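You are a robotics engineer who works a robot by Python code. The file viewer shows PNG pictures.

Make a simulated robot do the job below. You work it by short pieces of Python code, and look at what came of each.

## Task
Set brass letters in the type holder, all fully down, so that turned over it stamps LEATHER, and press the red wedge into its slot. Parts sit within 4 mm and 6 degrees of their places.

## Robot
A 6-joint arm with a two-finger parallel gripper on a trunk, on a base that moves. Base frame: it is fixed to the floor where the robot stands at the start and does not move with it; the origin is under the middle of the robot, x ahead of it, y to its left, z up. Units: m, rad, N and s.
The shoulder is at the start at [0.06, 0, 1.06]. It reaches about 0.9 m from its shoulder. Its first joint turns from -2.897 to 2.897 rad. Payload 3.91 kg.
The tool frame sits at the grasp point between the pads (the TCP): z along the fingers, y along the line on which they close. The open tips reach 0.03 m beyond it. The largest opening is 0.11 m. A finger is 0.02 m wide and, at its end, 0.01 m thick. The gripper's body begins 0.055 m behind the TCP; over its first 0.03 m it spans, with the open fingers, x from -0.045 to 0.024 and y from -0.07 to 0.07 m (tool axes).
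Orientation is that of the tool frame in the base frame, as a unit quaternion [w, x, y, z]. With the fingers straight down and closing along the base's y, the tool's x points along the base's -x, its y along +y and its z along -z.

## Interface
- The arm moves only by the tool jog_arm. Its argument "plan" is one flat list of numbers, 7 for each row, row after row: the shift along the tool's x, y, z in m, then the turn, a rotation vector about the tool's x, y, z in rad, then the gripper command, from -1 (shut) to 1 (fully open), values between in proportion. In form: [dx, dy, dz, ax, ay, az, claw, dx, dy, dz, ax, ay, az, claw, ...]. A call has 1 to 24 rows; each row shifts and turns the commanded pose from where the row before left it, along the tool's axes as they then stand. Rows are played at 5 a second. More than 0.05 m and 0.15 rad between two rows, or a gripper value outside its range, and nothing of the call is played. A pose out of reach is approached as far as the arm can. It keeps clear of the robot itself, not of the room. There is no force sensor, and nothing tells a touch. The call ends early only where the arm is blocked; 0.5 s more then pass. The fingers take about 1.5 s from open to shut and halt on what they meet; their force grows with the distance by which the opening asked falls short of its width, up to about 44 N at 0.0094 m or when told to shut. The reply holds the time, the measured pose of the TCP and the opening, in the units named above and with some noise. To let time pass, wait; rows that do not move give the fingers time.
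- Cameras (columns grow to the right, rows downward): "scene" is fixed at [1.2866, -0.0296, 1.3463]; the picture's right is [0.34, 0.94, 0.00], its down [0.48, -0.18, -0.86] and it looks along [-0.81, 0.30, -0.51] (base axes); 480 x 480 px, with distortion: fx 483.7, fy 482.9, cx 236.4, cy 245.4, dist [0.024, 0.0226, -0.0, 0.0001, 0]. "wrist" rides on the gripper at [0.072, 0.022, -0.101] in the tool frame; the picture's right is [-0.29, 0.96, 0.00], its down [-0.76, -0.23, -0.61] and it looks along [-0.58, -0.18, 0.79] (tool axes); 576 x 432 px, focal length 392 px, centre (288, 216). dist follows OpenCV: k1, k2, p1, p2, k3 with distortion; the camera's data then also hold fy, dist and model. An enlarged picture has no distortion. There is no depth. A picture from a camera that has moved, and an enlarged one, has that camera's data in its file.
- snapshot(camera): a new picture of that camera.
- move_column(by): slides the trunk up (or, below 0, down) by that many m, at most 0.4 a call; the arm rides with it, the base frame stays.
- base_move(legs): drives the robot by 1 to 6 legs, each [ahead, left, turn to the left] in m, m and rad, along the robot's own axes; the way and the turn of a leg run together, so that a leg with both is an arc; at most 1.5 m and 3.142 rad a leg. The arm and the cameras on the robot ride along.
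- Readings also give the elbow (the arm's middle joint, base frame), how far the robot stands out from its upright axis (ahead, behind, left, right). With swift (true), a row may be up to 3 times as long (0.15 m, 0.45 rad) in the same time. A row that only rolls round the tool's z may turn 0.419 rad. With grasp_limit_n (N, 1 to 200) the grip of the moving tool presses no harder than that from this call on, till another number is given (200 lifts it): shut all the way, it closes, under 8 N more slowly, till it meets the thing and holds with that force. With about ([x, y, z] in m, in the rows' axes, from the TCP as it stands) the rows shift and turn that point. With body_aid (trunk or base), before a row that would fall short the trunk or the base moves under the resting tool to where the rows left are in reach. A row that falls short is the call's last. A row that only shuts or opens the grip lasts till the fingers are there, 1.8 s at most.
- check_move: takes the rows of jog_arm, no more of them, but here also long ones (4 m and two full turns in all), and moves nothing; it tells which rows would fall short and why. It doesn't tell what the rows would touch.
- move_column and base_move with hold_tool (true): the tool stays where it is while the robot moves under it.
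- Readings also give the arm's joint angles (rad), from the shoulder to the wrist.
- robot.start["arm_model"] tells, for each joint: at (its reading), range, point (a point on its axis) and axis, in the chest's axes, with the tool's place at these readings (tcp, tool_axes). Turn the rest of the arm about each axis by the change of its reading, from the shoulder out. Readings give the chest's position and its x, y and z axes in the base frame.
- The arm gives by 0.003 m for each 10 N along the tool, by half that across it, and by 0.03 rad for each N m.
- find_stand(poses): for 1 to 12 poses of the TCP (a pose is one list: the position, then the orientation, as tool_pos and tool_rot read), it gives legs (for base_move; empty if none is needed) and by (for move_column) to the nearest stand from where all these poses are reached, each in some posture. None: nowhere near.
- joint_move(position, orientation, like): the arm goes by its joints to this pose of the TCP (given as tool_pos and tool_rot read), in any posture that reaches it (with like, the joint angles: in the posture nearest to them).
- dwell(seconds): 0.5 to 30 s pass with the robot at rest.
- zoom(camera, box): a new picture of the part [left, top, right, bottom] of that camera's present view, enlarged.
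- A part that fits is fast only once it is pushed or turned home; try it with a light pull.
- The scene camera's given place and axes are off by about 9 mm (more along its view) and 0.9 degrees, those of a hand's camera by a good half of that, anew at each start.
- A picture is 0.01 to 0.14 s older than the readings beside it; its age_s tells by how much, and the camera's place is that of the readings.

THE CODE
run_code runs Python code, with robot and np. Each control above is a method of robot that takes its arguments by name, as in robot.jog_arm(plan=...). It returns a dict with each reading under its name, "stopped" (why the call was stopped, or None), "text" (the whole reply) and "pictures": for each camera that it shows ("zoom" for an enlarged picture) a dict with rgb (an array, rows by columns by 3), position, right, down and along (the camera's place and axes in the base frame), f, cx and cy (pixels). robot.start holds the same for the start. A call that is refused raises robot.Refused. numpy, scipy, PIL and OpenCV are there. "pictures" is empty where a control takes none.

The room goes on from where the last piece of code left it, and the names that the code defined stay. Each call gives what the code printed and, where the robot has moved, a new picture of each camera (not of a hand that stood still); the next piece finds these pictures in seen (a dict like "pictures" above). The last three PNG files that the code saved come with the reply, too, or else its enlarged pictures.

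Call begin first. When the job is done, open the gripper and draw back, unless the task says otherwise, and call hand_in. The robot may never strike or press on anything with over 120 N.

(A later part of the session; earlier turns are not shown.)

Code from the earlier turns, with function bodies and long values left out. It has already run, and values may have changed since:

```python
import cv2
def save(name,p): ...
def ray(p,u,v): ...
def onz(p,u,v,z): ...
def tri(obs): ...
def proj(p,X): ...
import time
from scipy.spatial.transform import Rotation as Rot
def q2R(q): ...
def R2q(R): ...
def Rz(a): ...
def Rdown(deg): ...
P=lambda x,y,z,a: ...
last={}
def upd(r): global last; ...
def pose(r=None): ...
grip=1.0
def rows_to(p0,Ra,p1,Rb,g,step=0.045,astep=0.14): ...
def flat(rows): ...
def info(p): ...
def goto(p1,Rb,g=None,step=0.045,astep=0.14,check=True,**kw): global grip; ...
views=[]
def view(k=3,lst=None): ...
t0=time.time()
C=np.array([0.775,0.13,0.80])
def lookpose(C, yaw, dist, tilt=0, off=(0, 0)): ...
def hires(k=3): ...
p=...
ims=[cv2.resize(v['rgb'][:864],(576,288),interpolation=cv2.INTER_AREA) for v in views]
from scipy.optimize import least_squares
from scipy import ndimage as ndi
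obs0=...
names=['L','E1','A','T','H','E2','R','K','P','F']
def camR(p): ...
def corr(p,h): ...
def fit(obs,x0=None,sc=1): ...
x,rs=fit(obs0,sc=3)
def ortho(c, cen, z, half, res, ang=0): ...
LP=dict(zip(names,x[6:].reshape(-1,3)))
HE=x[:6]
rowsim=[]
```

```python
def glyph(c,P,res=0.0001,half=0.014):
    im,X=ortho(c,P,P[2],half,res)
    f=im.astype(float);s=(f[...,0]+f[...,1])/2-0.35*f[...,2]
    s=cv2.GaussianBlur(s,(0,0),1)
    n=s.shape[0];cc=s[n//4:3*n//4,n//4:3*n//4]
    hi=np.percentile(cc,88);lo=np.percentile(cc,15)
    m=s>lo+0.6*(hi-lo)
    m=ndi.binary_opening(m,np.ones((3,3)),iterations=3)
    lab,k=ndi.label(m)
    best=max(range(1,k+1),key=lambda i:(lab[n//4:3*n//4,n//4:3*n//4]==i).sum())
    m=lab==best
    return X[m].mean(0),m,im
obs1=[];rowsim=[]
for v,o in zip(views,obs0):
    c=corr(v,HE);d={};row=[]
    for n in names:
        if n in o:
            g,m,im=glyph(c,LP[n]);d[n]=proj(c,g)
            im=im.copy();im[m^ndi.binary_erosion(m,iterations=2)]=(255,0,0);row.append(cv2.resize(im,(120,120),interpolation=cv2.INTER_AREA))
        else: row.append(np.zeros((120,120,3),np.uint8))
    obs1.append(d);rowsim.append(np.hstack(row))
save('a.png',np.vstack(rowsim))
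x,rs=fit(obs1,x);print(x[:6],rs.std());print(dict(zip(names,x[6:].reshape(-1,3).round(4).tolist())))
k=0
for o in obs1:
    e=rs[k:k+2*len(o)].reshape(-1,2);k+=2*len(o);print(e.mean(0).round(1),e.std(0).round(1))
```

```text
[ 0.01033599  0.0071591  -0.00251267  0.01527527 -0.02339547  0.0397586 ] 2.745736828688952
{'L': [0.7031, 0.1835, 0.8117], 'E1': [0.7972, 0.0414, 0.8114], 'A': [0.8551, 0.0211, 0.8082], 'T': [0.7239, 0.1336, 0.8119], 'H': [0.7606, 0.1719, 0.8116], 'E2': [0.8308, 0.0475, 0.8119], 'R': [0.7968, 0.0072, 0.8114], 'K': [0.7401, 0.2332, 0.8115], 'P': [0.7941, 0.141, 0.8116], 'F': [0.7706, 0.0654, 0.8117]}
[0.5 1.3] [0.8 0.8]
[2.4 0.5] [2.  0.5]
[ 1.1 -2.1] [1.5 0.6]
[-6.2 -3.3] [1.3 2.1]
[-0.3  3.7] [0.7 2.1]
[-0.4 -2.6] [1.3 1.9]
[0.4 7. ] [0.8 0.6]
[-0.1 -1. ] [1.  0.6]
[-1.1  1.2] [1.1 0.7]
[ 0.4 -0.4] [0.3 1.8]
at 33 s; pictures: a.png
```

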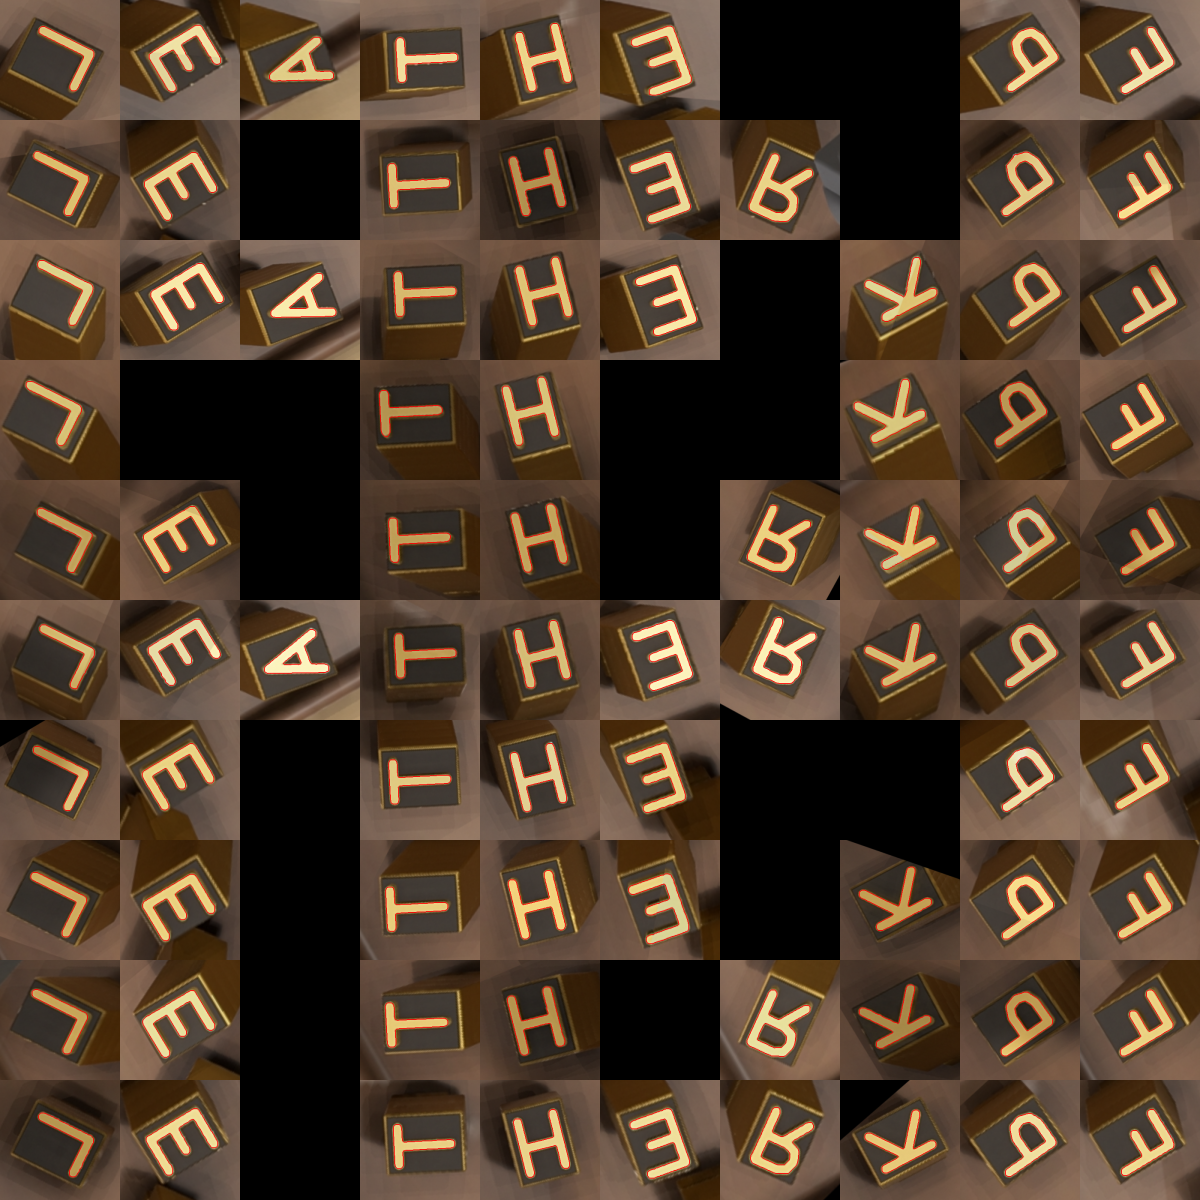

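```python
for v in views:
    tp,tR=v['tool'];print((tR.T@(v['position']-tp)).round(4),Rot.from_matrix(tR.T@camR(v)).as_rotvec().round(4))
def ba(views,obs,x0,sp=0.0006,sr=0.002,hp=0.004,hr=0.007,spx=0.8):
    nv=len(views)
    def res(x):
        out=[]
        for j,(v,o) in enumerate(zip(views,obs)):
            e=x[36+6*j:42+6*j]
            c=corr(corr(v,e),x[:6])
            for n,uv in o.items():
                i=names.index(n);out+=list((proj(c,x[6+3*i:9+3*i])-np.array(uv))/spx)
        for j in range(nv):
            e=x[36+6*j:42+6*j];out+=list(e[:3]/sp)+list(e[3:]/sr)
        out+=list(x[:3]/hp)+list(x[3:6]/hr)
        return np.array(out)
    s=least_squares(res,np.r_[x0[:36],np.zeros(6*nv)],x_scale=0.001)
    cov=np.linalg.inv(s.jac.T@s.jac)
    return s.x,res(s.x),np.sqrt(np.diag(cov))
for kw in [dict(),dict(hp=.05,hr=.1),dict(sp=0.001,sr=0.004)]:
    xb,rb,sd=ba(views,obs1,x,**kw)
    npx=sum(2*len(o) for o in obs1)
    print(kw,xb[:6].round(4),sd[:6].round(4),rb[:npx].std(),rb[npx:-6].std())
    print(xb[6:36].reshape(-1,3).round(4)[:, 2], sd[6:9])
    print((xb[36:].reshape(-1,6)*1000).round(1))
```

```text
[ 0.0726  0.0224 -0.1009] [-0.4507 -0.6079  1.7896]
[ 0.0715  0.0213 -0.1022] [-0.4492 -0.6032  1.79  ]
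[ 0.0712  0.0212 -0.1027] [-0.4509 -0.6086  1.7898]
[ 0.0705  0.023  -0.1013] [-0.4521 -0.6069  1.789 ]
[ 0.0721  0.02   -0.1006] [-0.4511 -0.604   1.7871]
[ 0.0705  0.0211 -0.1018] [-0.451  -0.6051  1.7896]
[ 0.0713  0.0233 -0.101 ] [-0.4483 -0.6041  1.7935]
[ 0.0712  0.0218 -0.1025] [-0.4476 -0.6074  1.7905]
[ 0.0714  0.0224 -0.1016] [-0.4469 -0.6058  1.7901]
[ 0.0729  0.0221 -0.1006] [-0.4506 -0.6079  1.7912]
{} [0.0042 0.0014 0.0054 0.0026 0.0032 0.0069] [0.0007 0.0009 0.0022 0.0015 0.0031 0.0045] 0.17589194808591754 0.584304099537915
[0.8095 0.8096 0.8097 0.8095 0.8094 0.8097 0.8096 0.8094 0.8095 0.8095] [0.00069639 0.00060249 0.00150986]
[[ 0.1  0.5  0.3 -1.2 -0.1  1.6]
 [ 0.5  0.4  0.  -1.2  1.6 -0.3]
 [ 0.6 -0.5  0.7  1.3  0.9  0.5]
 [-0.5 -0.6 -0.5  1.3 -1.2 -0.3]
 [ 0.2  0.6 -0.1 -1.5  0.3  0.2]
 [-0.2 -0.5 -0.4  1.8 -0.7  0.1]
 [ 0.   0.6  0.1 -1.8  0.4 -0.2]
 [-0.2 -0.3  0.3  1.   0.2 -0.5]
 [-0.2  0.   0.4 -0.5 -0.5  0.2]
 [-0.2 -0.3 -0.6  1.  -0.6 -0.7]]
{'hp': 0.05, 'hr': 0.1} [ 0.0049  0.0011  0.0075  0.0029 -0.0004  0.013 ] [0.001  0.0011 0.0027 0.0016 0.0046 0.0069] 0.1765296570205778 0.5616515203352513
[0.8092 0.8093 0.8093 0.8092 0.8092 0.8094 0.8094 0.8091 0.8093 0.8093] [0.00081834 0.0007816  0.00158881]
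[[ 0.3  0.5  0.2 -1.2  0.2  1.4]
 [ 0.4  0.4  0.1 -1.2  1.8 -0. ]
 [ 0.6 -0.5  0.6  1.5  0.6  0.2]
 [-0.6 -0.6 -0.6  1.3 -1.3 -0.4]
 [ 0.2  0.6 -0.2 -1.5  0.3  0.1]
 [-0.2 -0.5 -0.2  1.8 -0.5  0.2]
 [-0.   0.6 -0.  -2.   0.2 -0.3]
 [-0.2 -0.3  0.2  0.9 -0.  -0.6]
 [-0.3  0.1  0.3 -0.6 -0.6  0.1]
 [-0.2 -0.3 -0.3  1.  -0.5 -0.6]]
{'sp': 0.001, 'sr': 0.004} [0.0039 0.0015 0.0038 0.0024 0.0043 0.0052] [0.0008 0.0013 0.0029 0.0019 0.0035 0.0049] 0.1476746617582947 0.36817489819229704
[0.8095 0.8095 0.8096 0.8095 0.8094 0.8096 0.8094 0.8094 0.8095 0.8095] [0.00100749 0.00082602 0.00245699]
[[ 0.1  0.5  0.4 -1.  -0.2  2.3]
 [ 0.6  0.3  0.  -1.8  1.8 -0.3]
 [ 0.6 -0.4  0.8  1.6  0.9  1. ]
 [-0.6 -0.5 -0.6  1.4 -1.1 -0.2]
 [ 0.2  0.6 -0.1 -1.3  0.4  0.2]
 [-0.2 -0.4 -0.7  1.9 -0.7  0.3]
 [ 0.   0.6  0.3 -1.6  0.8 -0. ]
 [-0.2 -0.3  0.4  1.3  0.7 -0.6]
 [-0.2 -0.1  0.5 -0.7 -0.4 -0.1]
 [-0.1 -0.3 -0.8  1.1 -0.6 -0.8]]
at 33 s; pictures: none, as the robot has not moved
```

```python
xb,rb,sd=ba(views,obs1,x)
HE=xb[:6].copy();LP=dict(zip(names,xb[6:36].reshape(-1,3)))
cv_=[corr(corr(v,xb[36+6*j:42+6*j]),HE) for j,v in enumerate(views)]
# up direction of each glyph, first guess
up0=dict(L=153,E1=33,A=195,T=182,H=102,E2=-73,R=-115,K=30,P=37,F=35)
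tiles=[]
for n in names:
    ims=[ortho(c,LP[n],LP[n][2]-0.0,0.014,0.0001,up0[n]-90)[0] for c,o in zip(cv_,obs1) if n in o]
    im=np.median(ims,0).astype(np.uint8)
    for k in range(0,281,20): im[k:k+1,:4]=255;im[:4,k:k+1]=255
    tiles.append(im)
save('a.png',np.vstack([np.hstack(tiles[:5]),np.hstack(tiles[5:])]))
# scene zooms on feet
tl=[]
for (u,v) in [(240,333),(176,400),(173,433),(219,351),(249,359),(187,414),(154,406),(277,340)]:
    p=robot.zoom(camera='scene',box=[u-20,v-20,u+20,v+20])['pictures']['zoom'];tl.append(p['rgb'][80:400,80:400])
save('b.png',np.vstack([np.hstack(tl[:4]),np.hstack(tl[4:])]))
```

```text
at 33 s; pictures: a.png, b.png
```

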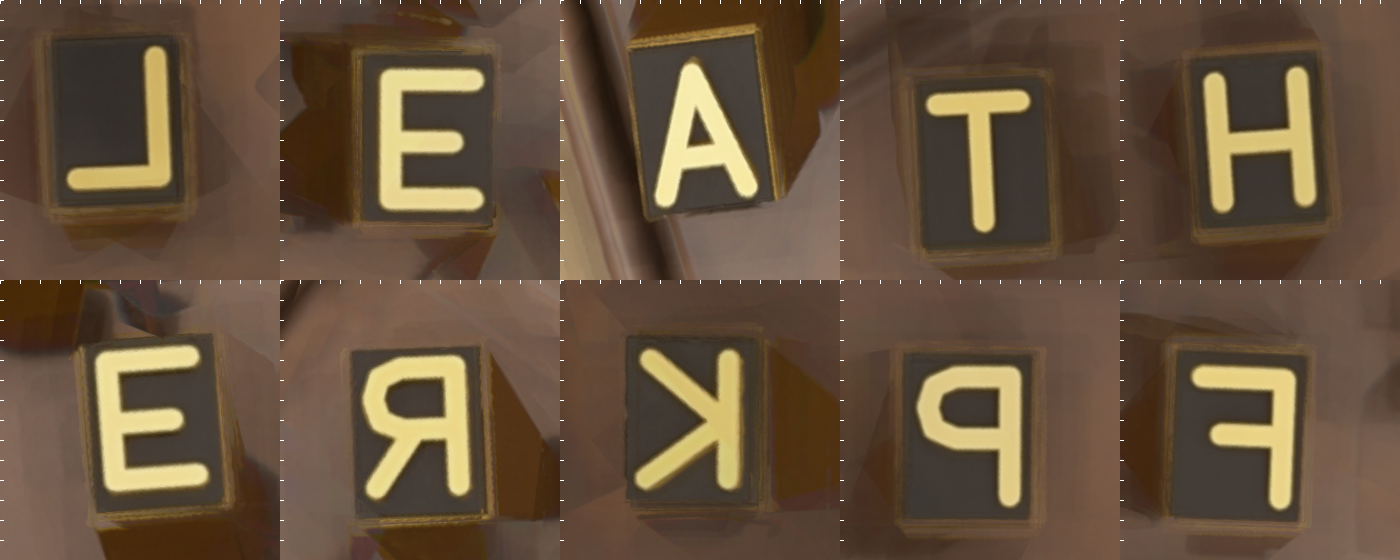

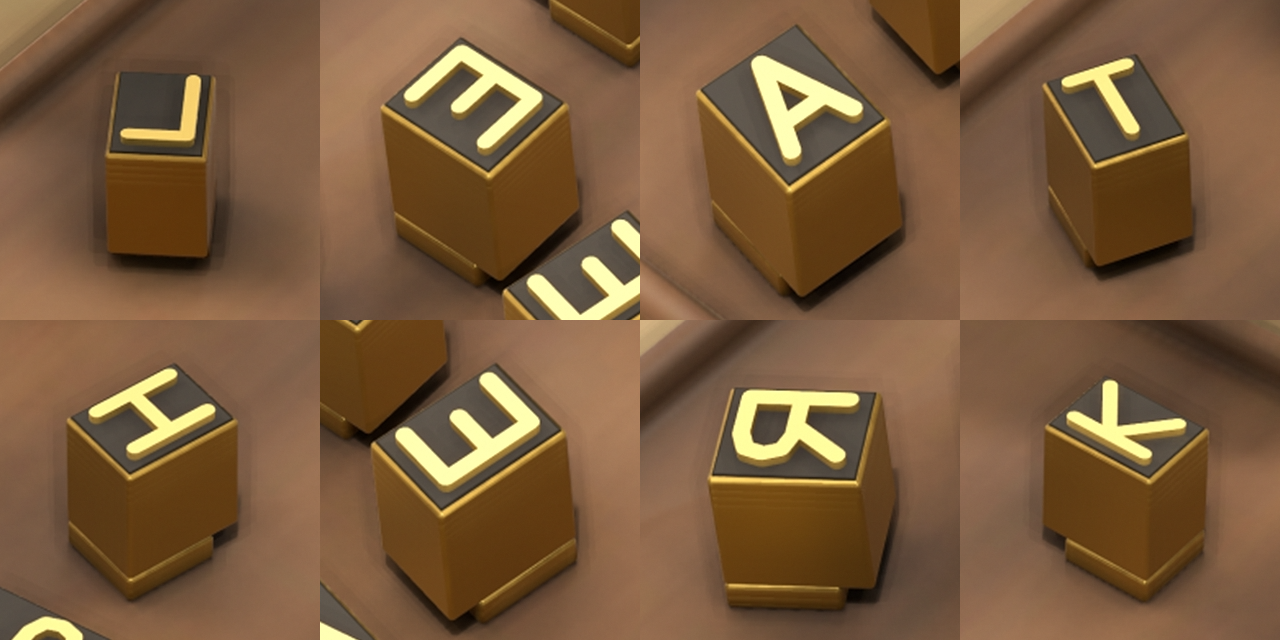

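```python
TH=0.40
en=np.array([np.cos(TH),np.sin(TH),0]);et=np.array([-np.sin(TH),np.cos(TH),0]);ez=np.array([0,0,1.])
def base_xy(): 
    b=last['robot x, y, heading'];return np.array([b[0],b[1],0]),b[2]
def drive_to(n,t):
    b,h=base_xy();d=Rz(-h)@(n*en+t*et-b)
    r=upd(robot.base_move(legs=[[float(d[0]),float(d[1]),float(TH-h)]]));return r
b,h=base_xy();print(b@en,b@et)
goto(b+0.46*en+np.array([0,0,1.03]),Rdown(23))
r=drive_to(0.17,0.35);print(r['text'])
```

```text
0.20377425921090353 -0.10146280738796609
t: 38.2
tool_pos: [0.4367, 0.5763, 1.0298]
tool_rot: [0.002, -0.201, 0.98, 0.0]
opening: 0.1099
joint angles: [0.0, 0.382, 0.0, 1.637, -0.002, 1.117, 0.0]
elbow: [0.1702, 0.4612, 1.4096]
trunk travel left (down, up): [-0.5, 0.09]
robot x, y, heading: [0.014, 0.396, 0.405]
stands out: [0.504, 0.296, 0.296, 0.296]
chest position: [0.0141, 0.397, 1.0603]
chest axes: [[0.9196, 0.3929, -0.0005], [-0.3929, 0.9196, -0.0005], [0.0003, 0.0007, 1.0]]
at 38 s; pictures: scene, wrist
```

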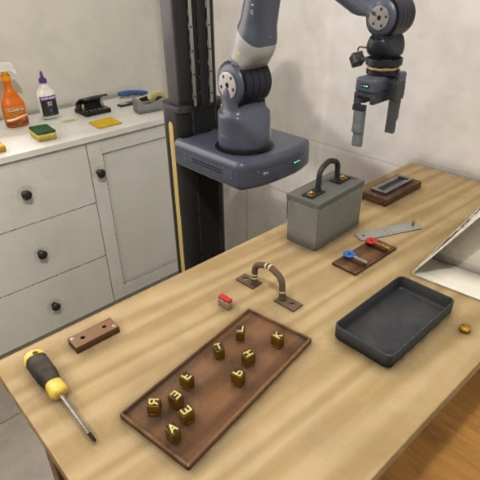

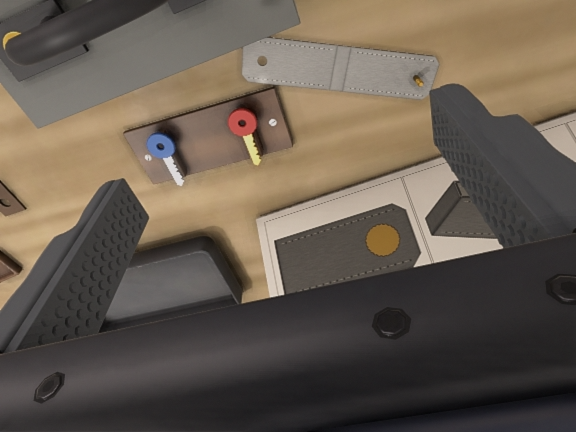

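```python
HC=np.array([0.272,0.795,0.805])
hviews=[]
pp,R=lookpose(HC,40,.27,20,off=(0,-0.2));print(pp)
goto([pp[0],pp[1],1.02],R);goto(pp,R)
p=view(3,hviews);save('a.png',p['rgb'][:864])
```

```text
[0.27068353 0.81036348 0.95213743]
at 42 s; pictures: scene, wrist, a.png
```

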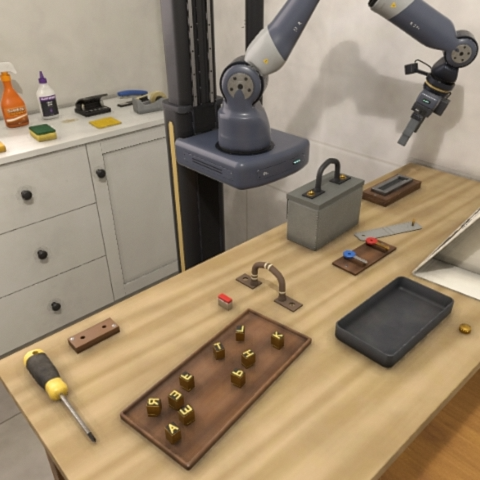

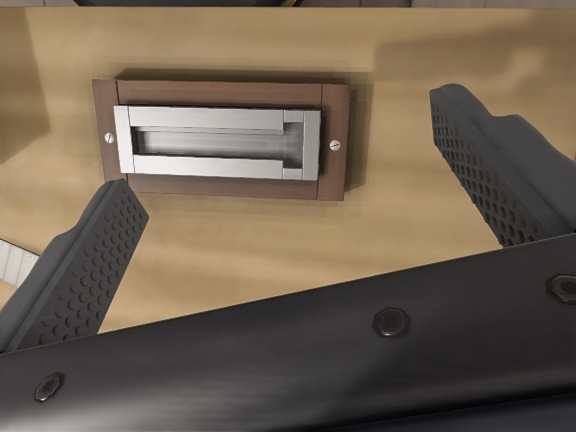

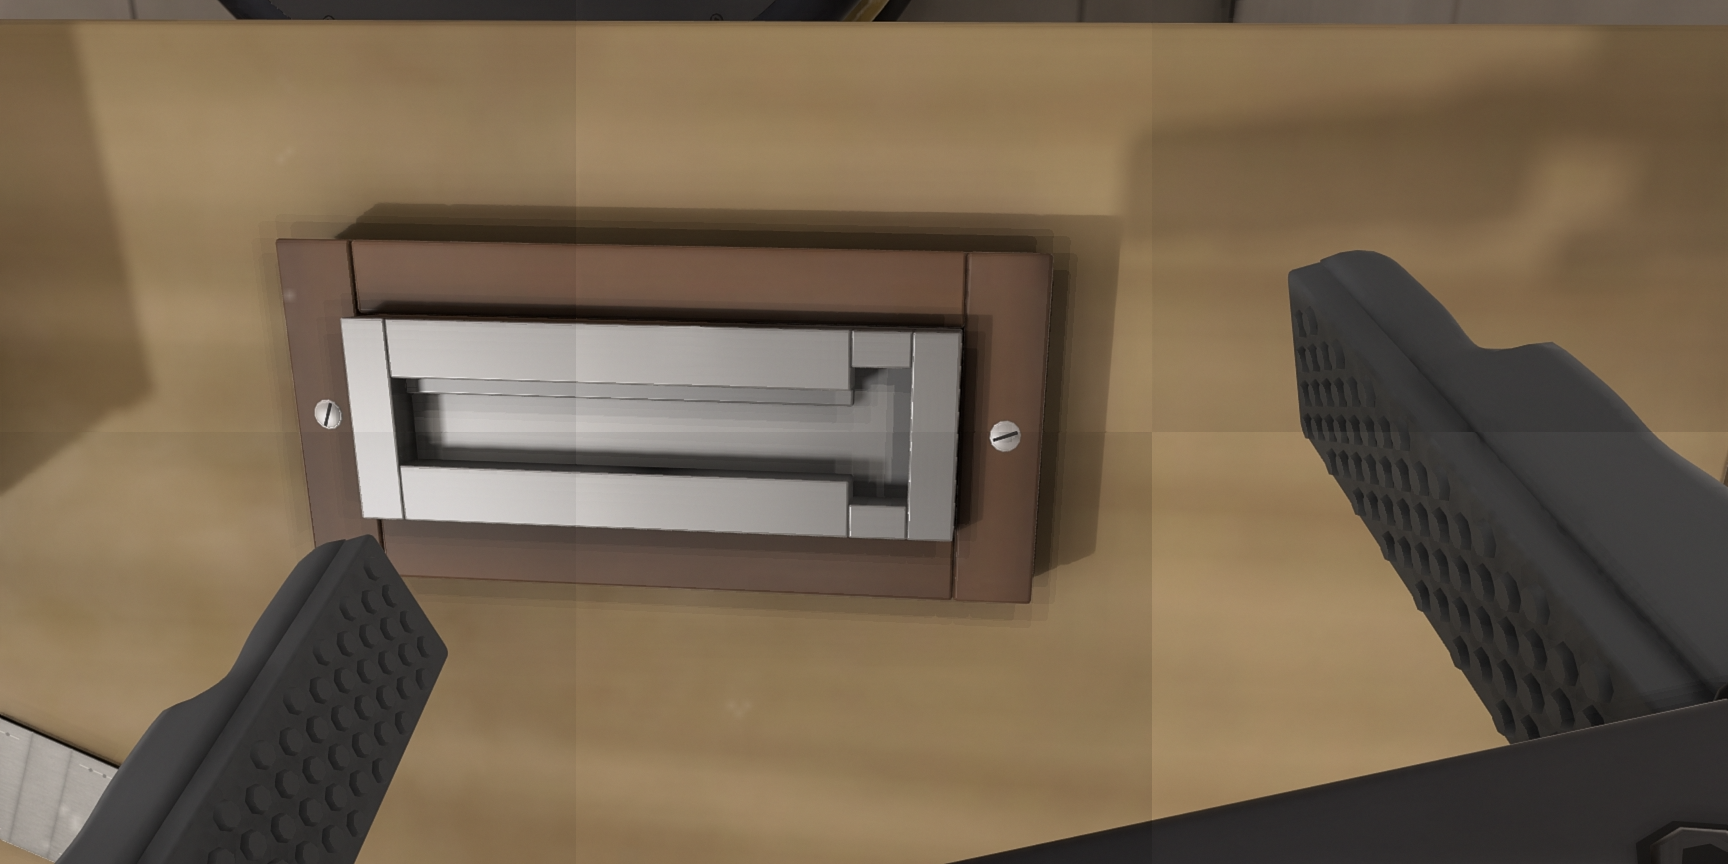

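```python
c=corr(hviews[0],HE)
HC=onz(c,650,428,0.803);print(HC)
for a in [(113,.22,0),(175,.22,0),(23,.22,0),(-67,.22,0)]:
    pp,R=lookpose(HC,*a,off=(0,-0.2));print(pp)
    p0,Ra=pose()
    goto([p0[0],p0[1],0.99],Ra)
    if a[0]==23: goto([pp[0],pp[1],0.99],Rdown(100))
    goto([pp[0],pp[1],0.99],R);goto(pp,R)
    p=view(3,hviews);print(p['q'])
save('a.png',np.vstack([hviews[1]['rgb'][:864,300:1400],hviews[2]['rgb'][:864,300:1400]]))
save('b.png',np.vstack([hviews[3]['rgb'][:864,300:1400],hviews[4]['rgb'][:864,300:1400]]))
```

```text
[0.29243026 0.75782385 0.803     ]
[0.29487777 0.73617721 0.8994269 ]
[-0.545, 0.616, 0.0, 1.796, 0.01, 0.728, -1.026]
[0.31269215 0.74982239 0.8994269 ]
[-0.538, 0.654, 0.0, 1.73, -0.002, 0.752, -2.115]
[0.27078362 0.75537634 0.8994269 ]
[-0.625, 0.618, 0.0, 1.787, 0.002, 0.733, 0.623]
[0.28998276 0.77947049 0.8994269 ]
[-0.616, 0.672, 0.0, 1.677, 0.002, 0.794, 2.185]
at 64 s; pictures: scene, wrist, a.png, b.png
```

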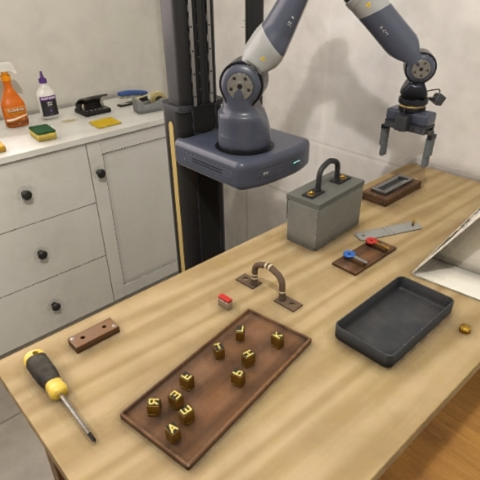

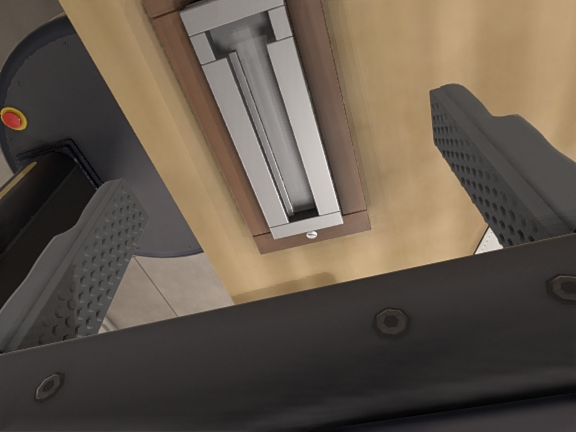

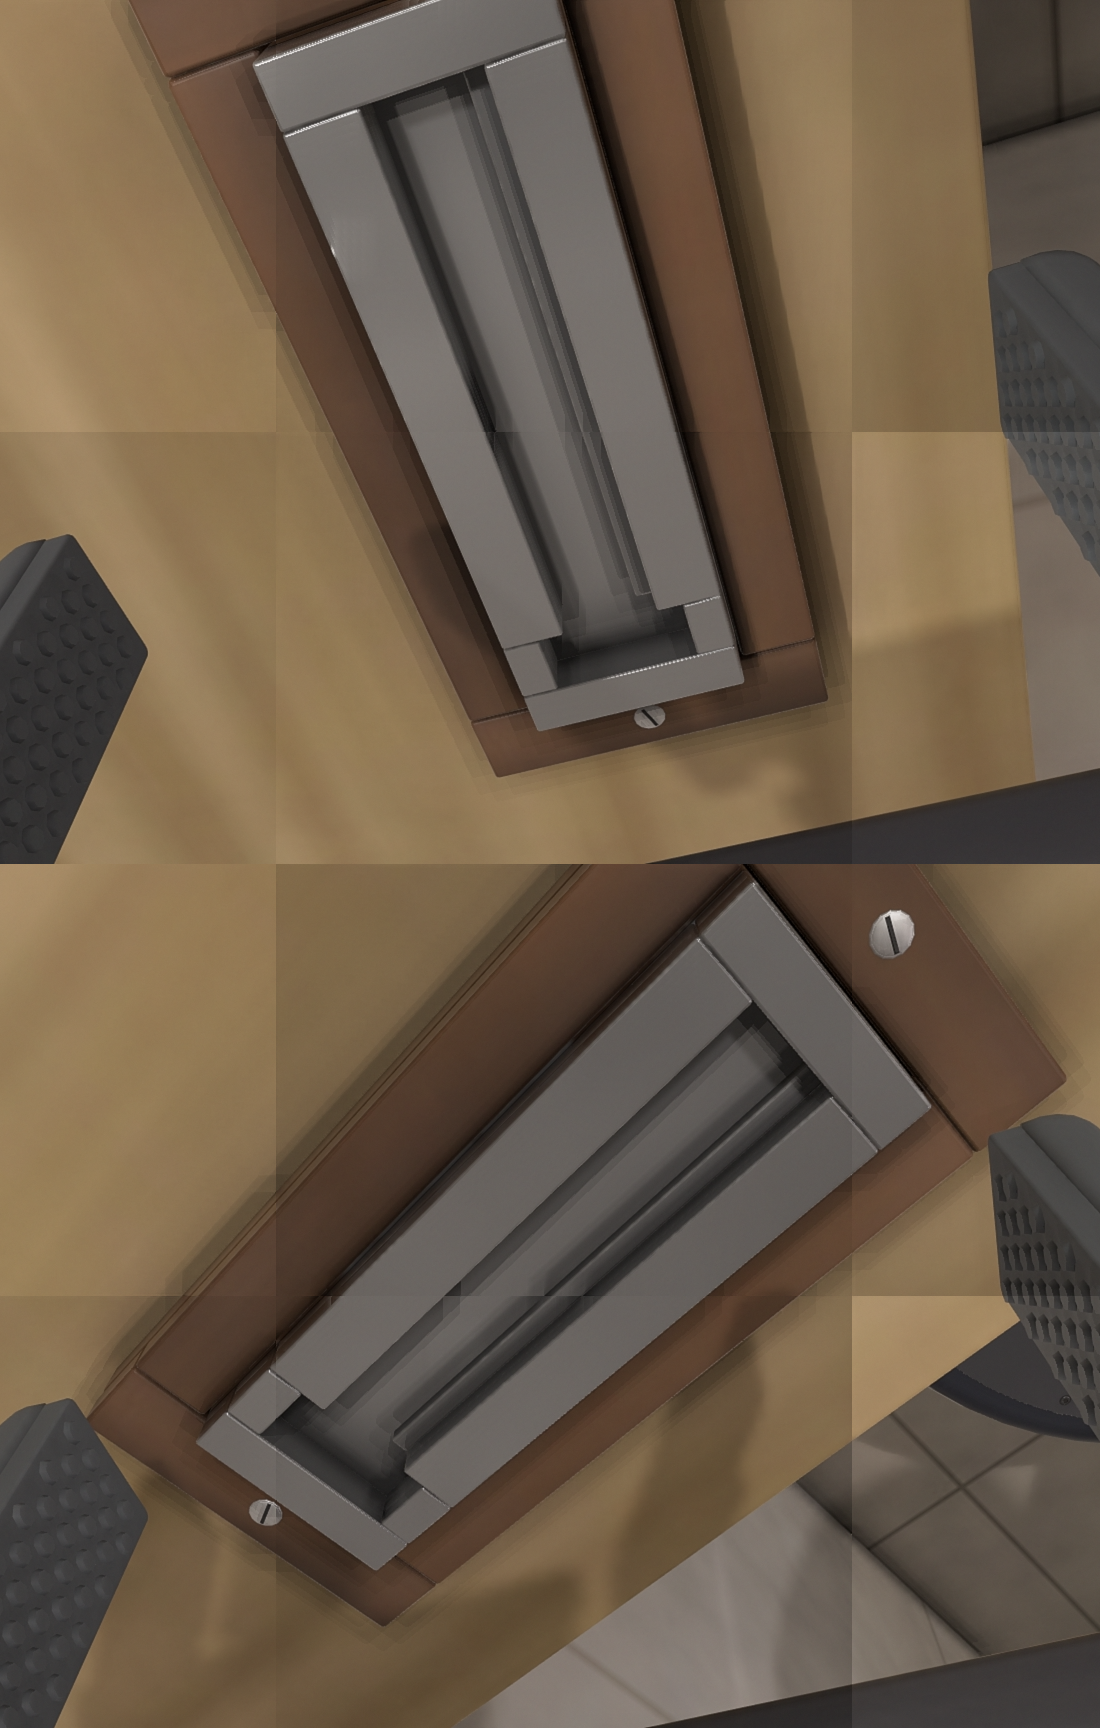

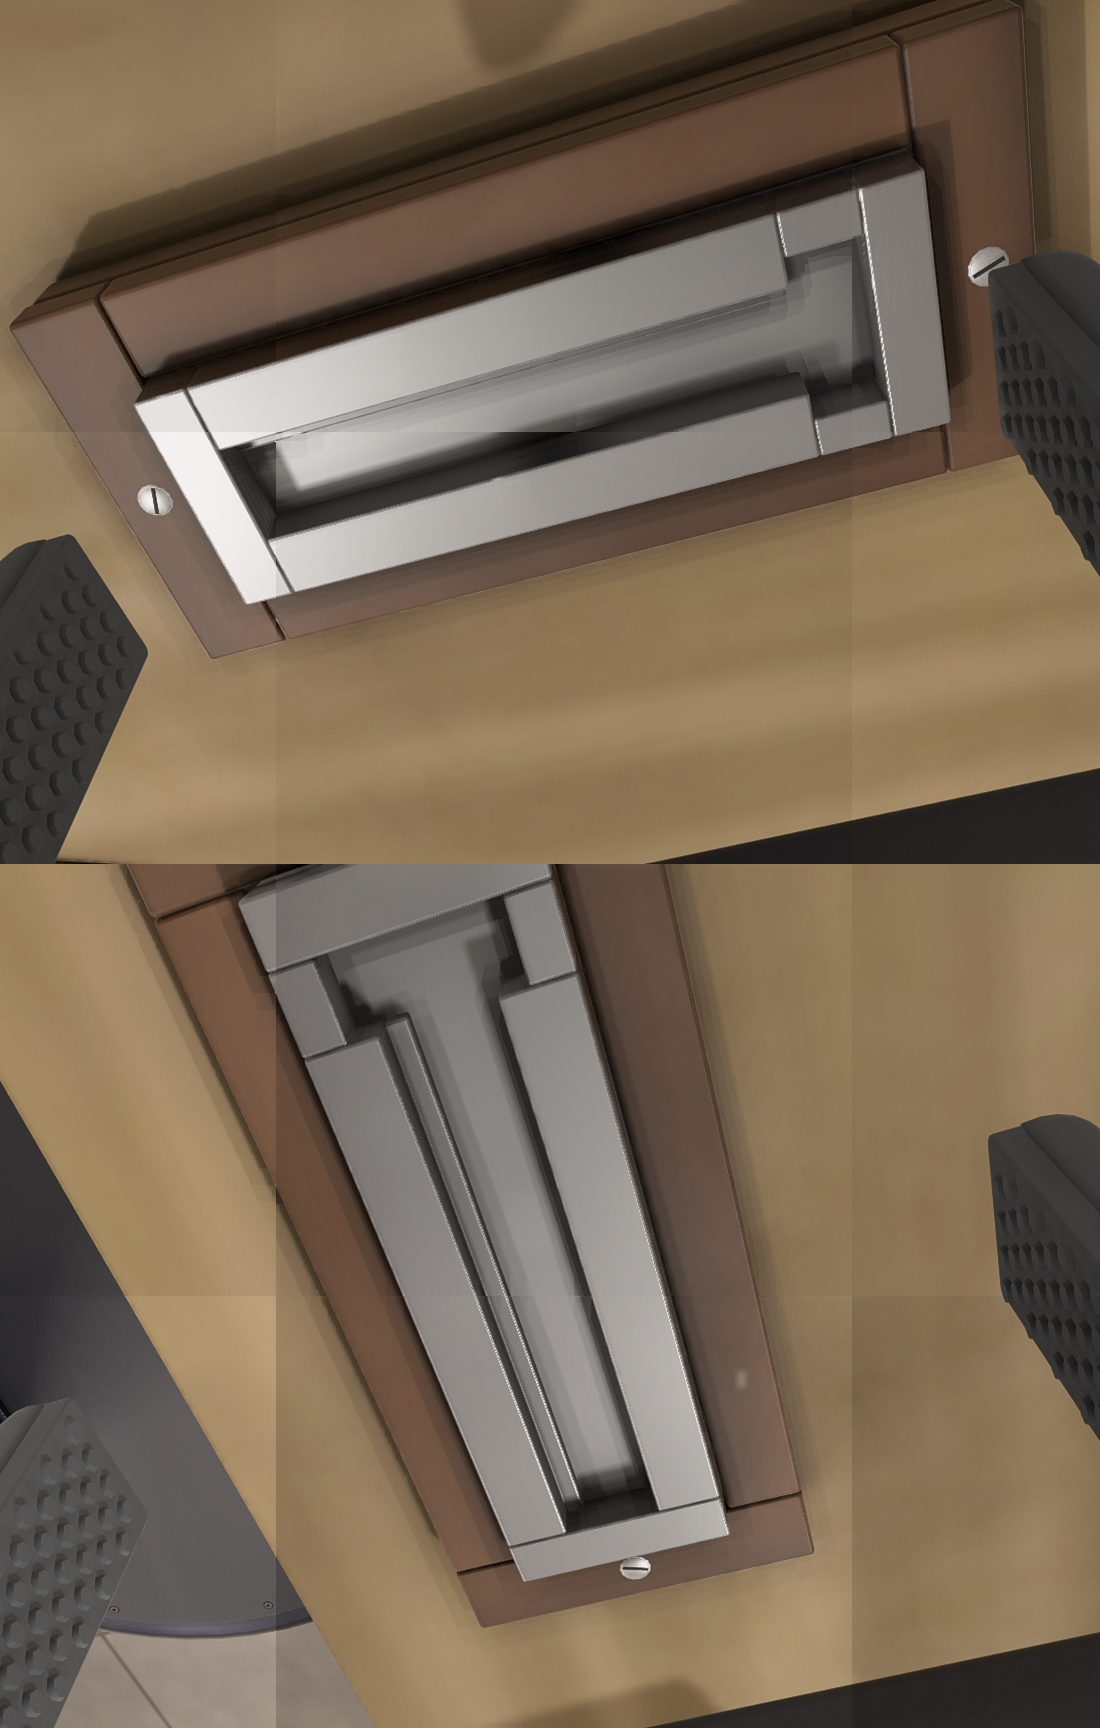

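```python
ho=[dict(on0=(341,319),of0=(362,517),on1=(962,332),of1=(952,541),cn0=(391,377),cf0=(399,465),cn1=(850,390),cf1=(849,482),sn0=(851,366),sf0=(849,504),sn1=(911,367),sf1=(908,506),s0=(328,414),s1=(1005,436),wn0=(276,239),wn1=(1052,254),wf1=(1031,603),rib1=(853,405)),
dict(of0=(254,65),cf0=(359,110),cn0=(486,67),cf1=(562,636),cn1=(658,610),sn0=(685,605),sf0=(537,642),sf1=(556,689),sn1=(697,654),of1=(538,731),on1=(744,682),s1=(650,717),wf1=(497,777),wn1=(828,700),rib1=(638,595)),
dict(of0=(753,883),on0=(931,1106),cf0=(752,1002),cn0=(832,1098),cf1=(324,1409),cn1=(405,1471),sf0=(300,1393),sn0=(424,1488),sf1=(263,1434),sn1=(384,1519),of1=(196,1443),on1=(377,1570),s0=(892,934),s1=(266,1512),wn0=(1066,1080),wn1=(385,1626),rib1=(393,1438)),
dict(on0=(135,405),of0=(246,604),on1=(923,169),of1=(950,422),cn0=(219,449),cf0=(269,540),cn1=(787,288),cf1=(808,394),sn0=(785,257),sf0=(814,420),sn1=(863,235),sf1=(887,401),s0=(155,500),wn0=(10,327),wf0=(212,658)),
dict(on1=(239,903),sn1=(315,959),sf1=(505,897),sn0=(346,1044),sf0=(531,986),cn1=(378,1037),cf1=(501,996),cn0=(565,1532),cf0=(659,1511),on0=(525,1581),of0=(728,1535),s0=(635,1568),wn0=(483,1627),wf0=(814,1553),rib1=(408,1017))]
offs=[(0,0),(300,0),(300,-864),(300,0),(300,-864)]
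ho=[{k:np.array(v)+o for k,v in d.items()} for d,o in zip(ho,offs)]
def ba2(views,obs,sig,h0,sp=0.0005,sr=0.0015,hp=0.004,hr=0.007):
    nm=sorted({k for o in obs for k in o});nv=len(views);m=len(nm)
    X0=np.array([tri([(corr(v,h0),*o[k]) for v,o in zip(views,obs) if k in o])[0] for k in nm])
    idx=[[nm.index(k) for k in o] for o in obs];UV=[np.array(list(o.values()),float) for o in obs]
    def res(x):
        out=[];X=x[6:6+3*m].reshape(-1,3);E=x[6+3*m:].reshape(-1,6)
        for j,v in enumerate(views):
            c=corr(corr(v,E[j]),x[:6])
            out.append(((proj(c,X[idx[j]]).T-UV[j])/sig[j]).ravel())
        out+=[(E/np.r_[[sp]*3,[sr]*3]).ravel(),x[:3]/hp,x[3:6]/hr]
        return np.concatenate(out)
    s=least_squares(res,np.r_[h0,X0.ravel(),np.zeros(6*nv)],x_scale=0.001)
    sd=np.sqrt(np.diag(np.linalg.inv(s.jac.T@s.jac)));x=s.x
    E=x[6+3*m:].reshape(-1,6)
    return x[:6],dict(zip(nm,x[6:6+3*m].reshape(-1,3))),[corr(corr(v,e),x[:6]) for v,e in zip(views,E)],sd[:6],res(x),E
HE2,PT,cams,sd,rs,E=ba2(views+hviews,obs1+ho,[0.3]*10+[1.0]*5,HE)
print(HE2.round(4),sd.round(4));print((E*1000).round(1))
ax=(PT['on1']+PT['of1']-PT['on0']-PT['of0']);HA=np.arctan2(ax[1],ax[0]);print(np.degrees(HA))
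hu=np.array([np.cos(HA),np.sin(HA),0]);hv=np.cross(ez,hu);HO=(PT['cn0']+PT['cf0'])/2
print(HO)
for k in sorted({k for o in ho for k in o}):
    d=PT[k]-HO;print(k,(np.array([d@hu,d@hv,d[2]])*1000).round(2))
print({n:PT[n].round(4).tolist() for n in names})
```

```text
[0.0042 0.0014 0.0044 0.0025 0.0032 0.0072] [0.0004 0.0006 0.0014 0.0007 0.0018 0.0027]
[[ 0.1  0.6  0.4 -0.6 -0.4  2.1]
 [ 0.6  0.4  0.1 -1.4  1.4 -0.4]
 [ 0.7 -0.5  0.8  1.3  0.3  0.7]
 [-0.7 -0.6 -0.7  1.1 -0.9 -0.1]
 [ 0.2  0.8 -0.1 -0.9  0.1 -0.1]
 [-0.3 -0.5 -0.7  1.4 -0.6  0.3]
 [ 0.   0.7  0.2 -1.3  0.6 -0.1]
 [-0.3 -0.4  0.4  1.   0.7 -0.7]
 [-0.3 -0.1  0.5 -0.8 -0.4 -0.1]
 [-0.2 -0.3 -0.7  0.9 -0.5 -0.7]
 [ 0.1 -0.1  0.5  0.2  0.7  0.6]
 [-0.4  0.3 -0.2 -0.5 -0.7 -0.5]
 [-0.   0.4 -0.  -1.  -1.   0.9]
 [-0.2 -0.5 -0.7  0.6 -0.1 -1.7]
 [ 0.7 -0.1  0.3  0.2  0.9  0.1]]
112.6881465698858
[0.31241382 0.70704331 0.81221956]
cf0 [-0.02 -9.8   0.02]
cf1 [100.97  -9.97  -0.42]
cn0 [ 0.02  9.8  -0.02]
cn1 [100.75   9.67  -0.24]
of0 [-10.09 -21.82   0.04]
of1 [123.73 -22.14  -0.34]
on0 [-10.09  21.61  -0.13]
on1 [123.75  21.94  -0.49]
rib1 [100.8    5.73  -7.22]
s0 [-20.51  -0.05  -8.89]
s1 [134.31  -0.17  -9.04]
sf0 [101.09 -14.96  -0.27]
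sf1 [113.58 -14.83  -0.23]
sn0 [101.17  14.79  -0.16]
sn1 [113.59  14.55  -0.81]
wf0 [-28.11 -38.    -9.65]
wf1 [142.33 -38.1  -10.21]
wn0 [-27.98  37.66  -9.36]
wn1 [141.89  37.83  -9.77]
{'L': [0.7023, 0.1797, 0.8094], 'E1': [0.7998, 0.0445, 0.8094], 'A': [0.8546, 0.027, 0.8094], 'T': [0.7247, 0.1316, 0.8094], 'H': [0.7591, 0.1706, 0.8094], 'E2': [0.8326, 0.0515, 0.8095], 'R': [0.8008, 0.0112, 0.8094], 'K': [0.7365, 0.2298, 0.8094], 'P': [0.7931, 0.1417, 0.8094], 'F': [0.7731, 0.0667, 0.8094]}
at 64 s; pictures: none, as the robot has not moved
```

```python
HE=HE2.copy();LP={n:PT[n] for n in names};lcams=cams[:10];hcams=cams[10:]
up1=dict(L=154,E1=212,A=201.5,T=184,H=-74.5,E2=112,R=-113,K=30,P=37,F=35)
tiles=[]
for n in ['T','H']:
  row=[]
  for dz in [0.0005,0.001,0.0015,0.002]:
    ims=[ortho(c,LP[n],LP[n][2]-dz,0.014,0.00008,up1[n]-90)[0] for c,o in zip(lcams,obs1) if n in o]
    row.append(np.mean(ims,0).astype(np.uint8))
  tiles.append(np.hstack(row))
save('a.png',np.vstack(tiles))
# side views: rectify onto vertical planes
def rect(c,O,ex,ey,hx,hy,res):
    nx,ny=int(round(2*hx/res)),int(round(2*hy/res))
    I,J=np.meshgrid((np.arange(nx)+.5)*res-hx,hy-(np.arange(ny)+.5)*res)
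    X=np.array(O)+I[...,None]*ex+J[...,None]*ey
    d=X-c['position'];zz=d@c['along']
    u=c['cx']+c['f']*(d@c['right'])/zz-.5;v=c['cy']+c['f']*(d@c['down'])/zz-.5
    return cv2.remap(c['rgb'],u.astype(np.float32),v.astype(np.float32),cv2.INTER_CUBIC)
def dirv(deg): a=np.radians(deg);return np.array([np.cos(a),np.sin(a),0])
def grid(im,res,step=0.002,col=(0,255,255)):
    im=im.copy();h,w=im.shape[:2];s=step/res
    for k in range(-100,100):
        x=int(round(w/2+k*s));y=int(round(h/2+k*s));L=12 if k%5==0 else 5
        if 0<=x<w: im[:L,x]=col;im[-L:,x]=col
        if 0<=y<h: im[y,:L]=col;im[y,-L:]=col
    return im
tl=[]
for sgn in (1,-1):
  for n in ['H','T']:
    nrm=dirv(up1[n]+90*sgn)
    sc=[((c['position']-LP[n])@nrm/np.linalg.norm(c['position']-LP[n]),j) for j,(c,o) in enumerate(zip(lcams,obs1)) if n in o]
    j=max(sc)[1];print(n,sgn,max(sc))
    tl.append(grid(rect(lcams[j],LP[n]+nrm*0.007-ez*0.014,np.cross(ez,nrm),ez,0.016,0.02,0.0001),0.0001))
save('b.png',np.hstack(tl))
```

```text
H 1 (np.float64(0.4869648868234527), 8)
T 1 (np.float64(0.4594962073300207), 3)
H -1 (np.float64(0.5213914425108177), 0)
T -1 (np.float64(0.4307299476840688), 6)
at 64 s; pictures: a.png, b.png
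```

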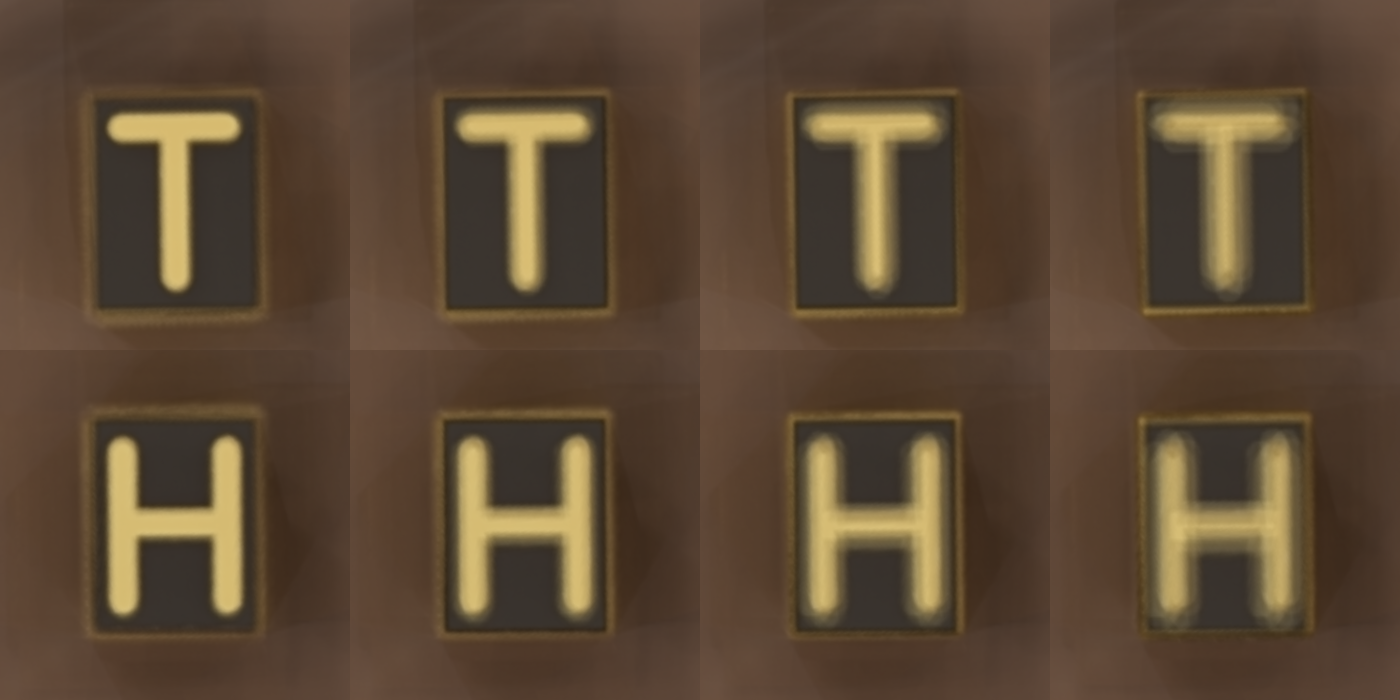

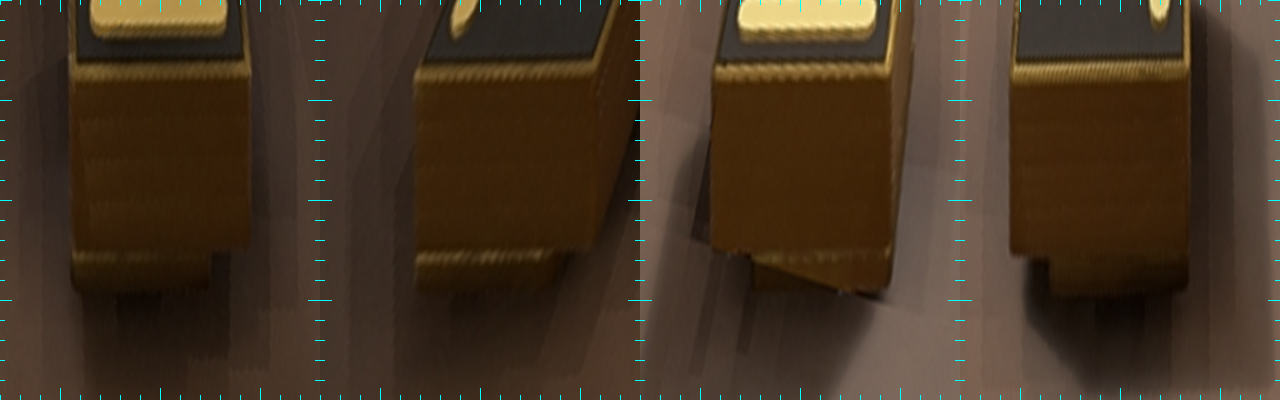

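```python
def setgrip(g,**kw):
    global grip
    grip=g
    return upd(robot.jog_arm(plan=[0,0,0,0,0,0,float(g)],**kw))
def gw(w): return 2*w/0.11-1
p0,Ra=pose()
goto([p0[0]+0.03,p0[1]+0.02,0.96],Ra)
fv=[]
for w in (0.11,0.06,0.024,0.0):
    setgrip(gw(w));p=view(3,fv);p['open']=last['opening'];print(w,last['opening'])
save('a.png',np.vstack([fv[1]['rgb'][200:864,300:1500],fv[2]['rgb'][200:864,300:1500]]))
save('b.png',fv[3]['rgb'][200:864,300:1500])
save('c.png',fv[0]['rgb'][:864])
```

```text
0.11 0.1099
0.06 0.0598
0.024 0.0237
0.0 0.0001
at 70 s; pictures: scene, wrist, a.png, b.png, c.png
```

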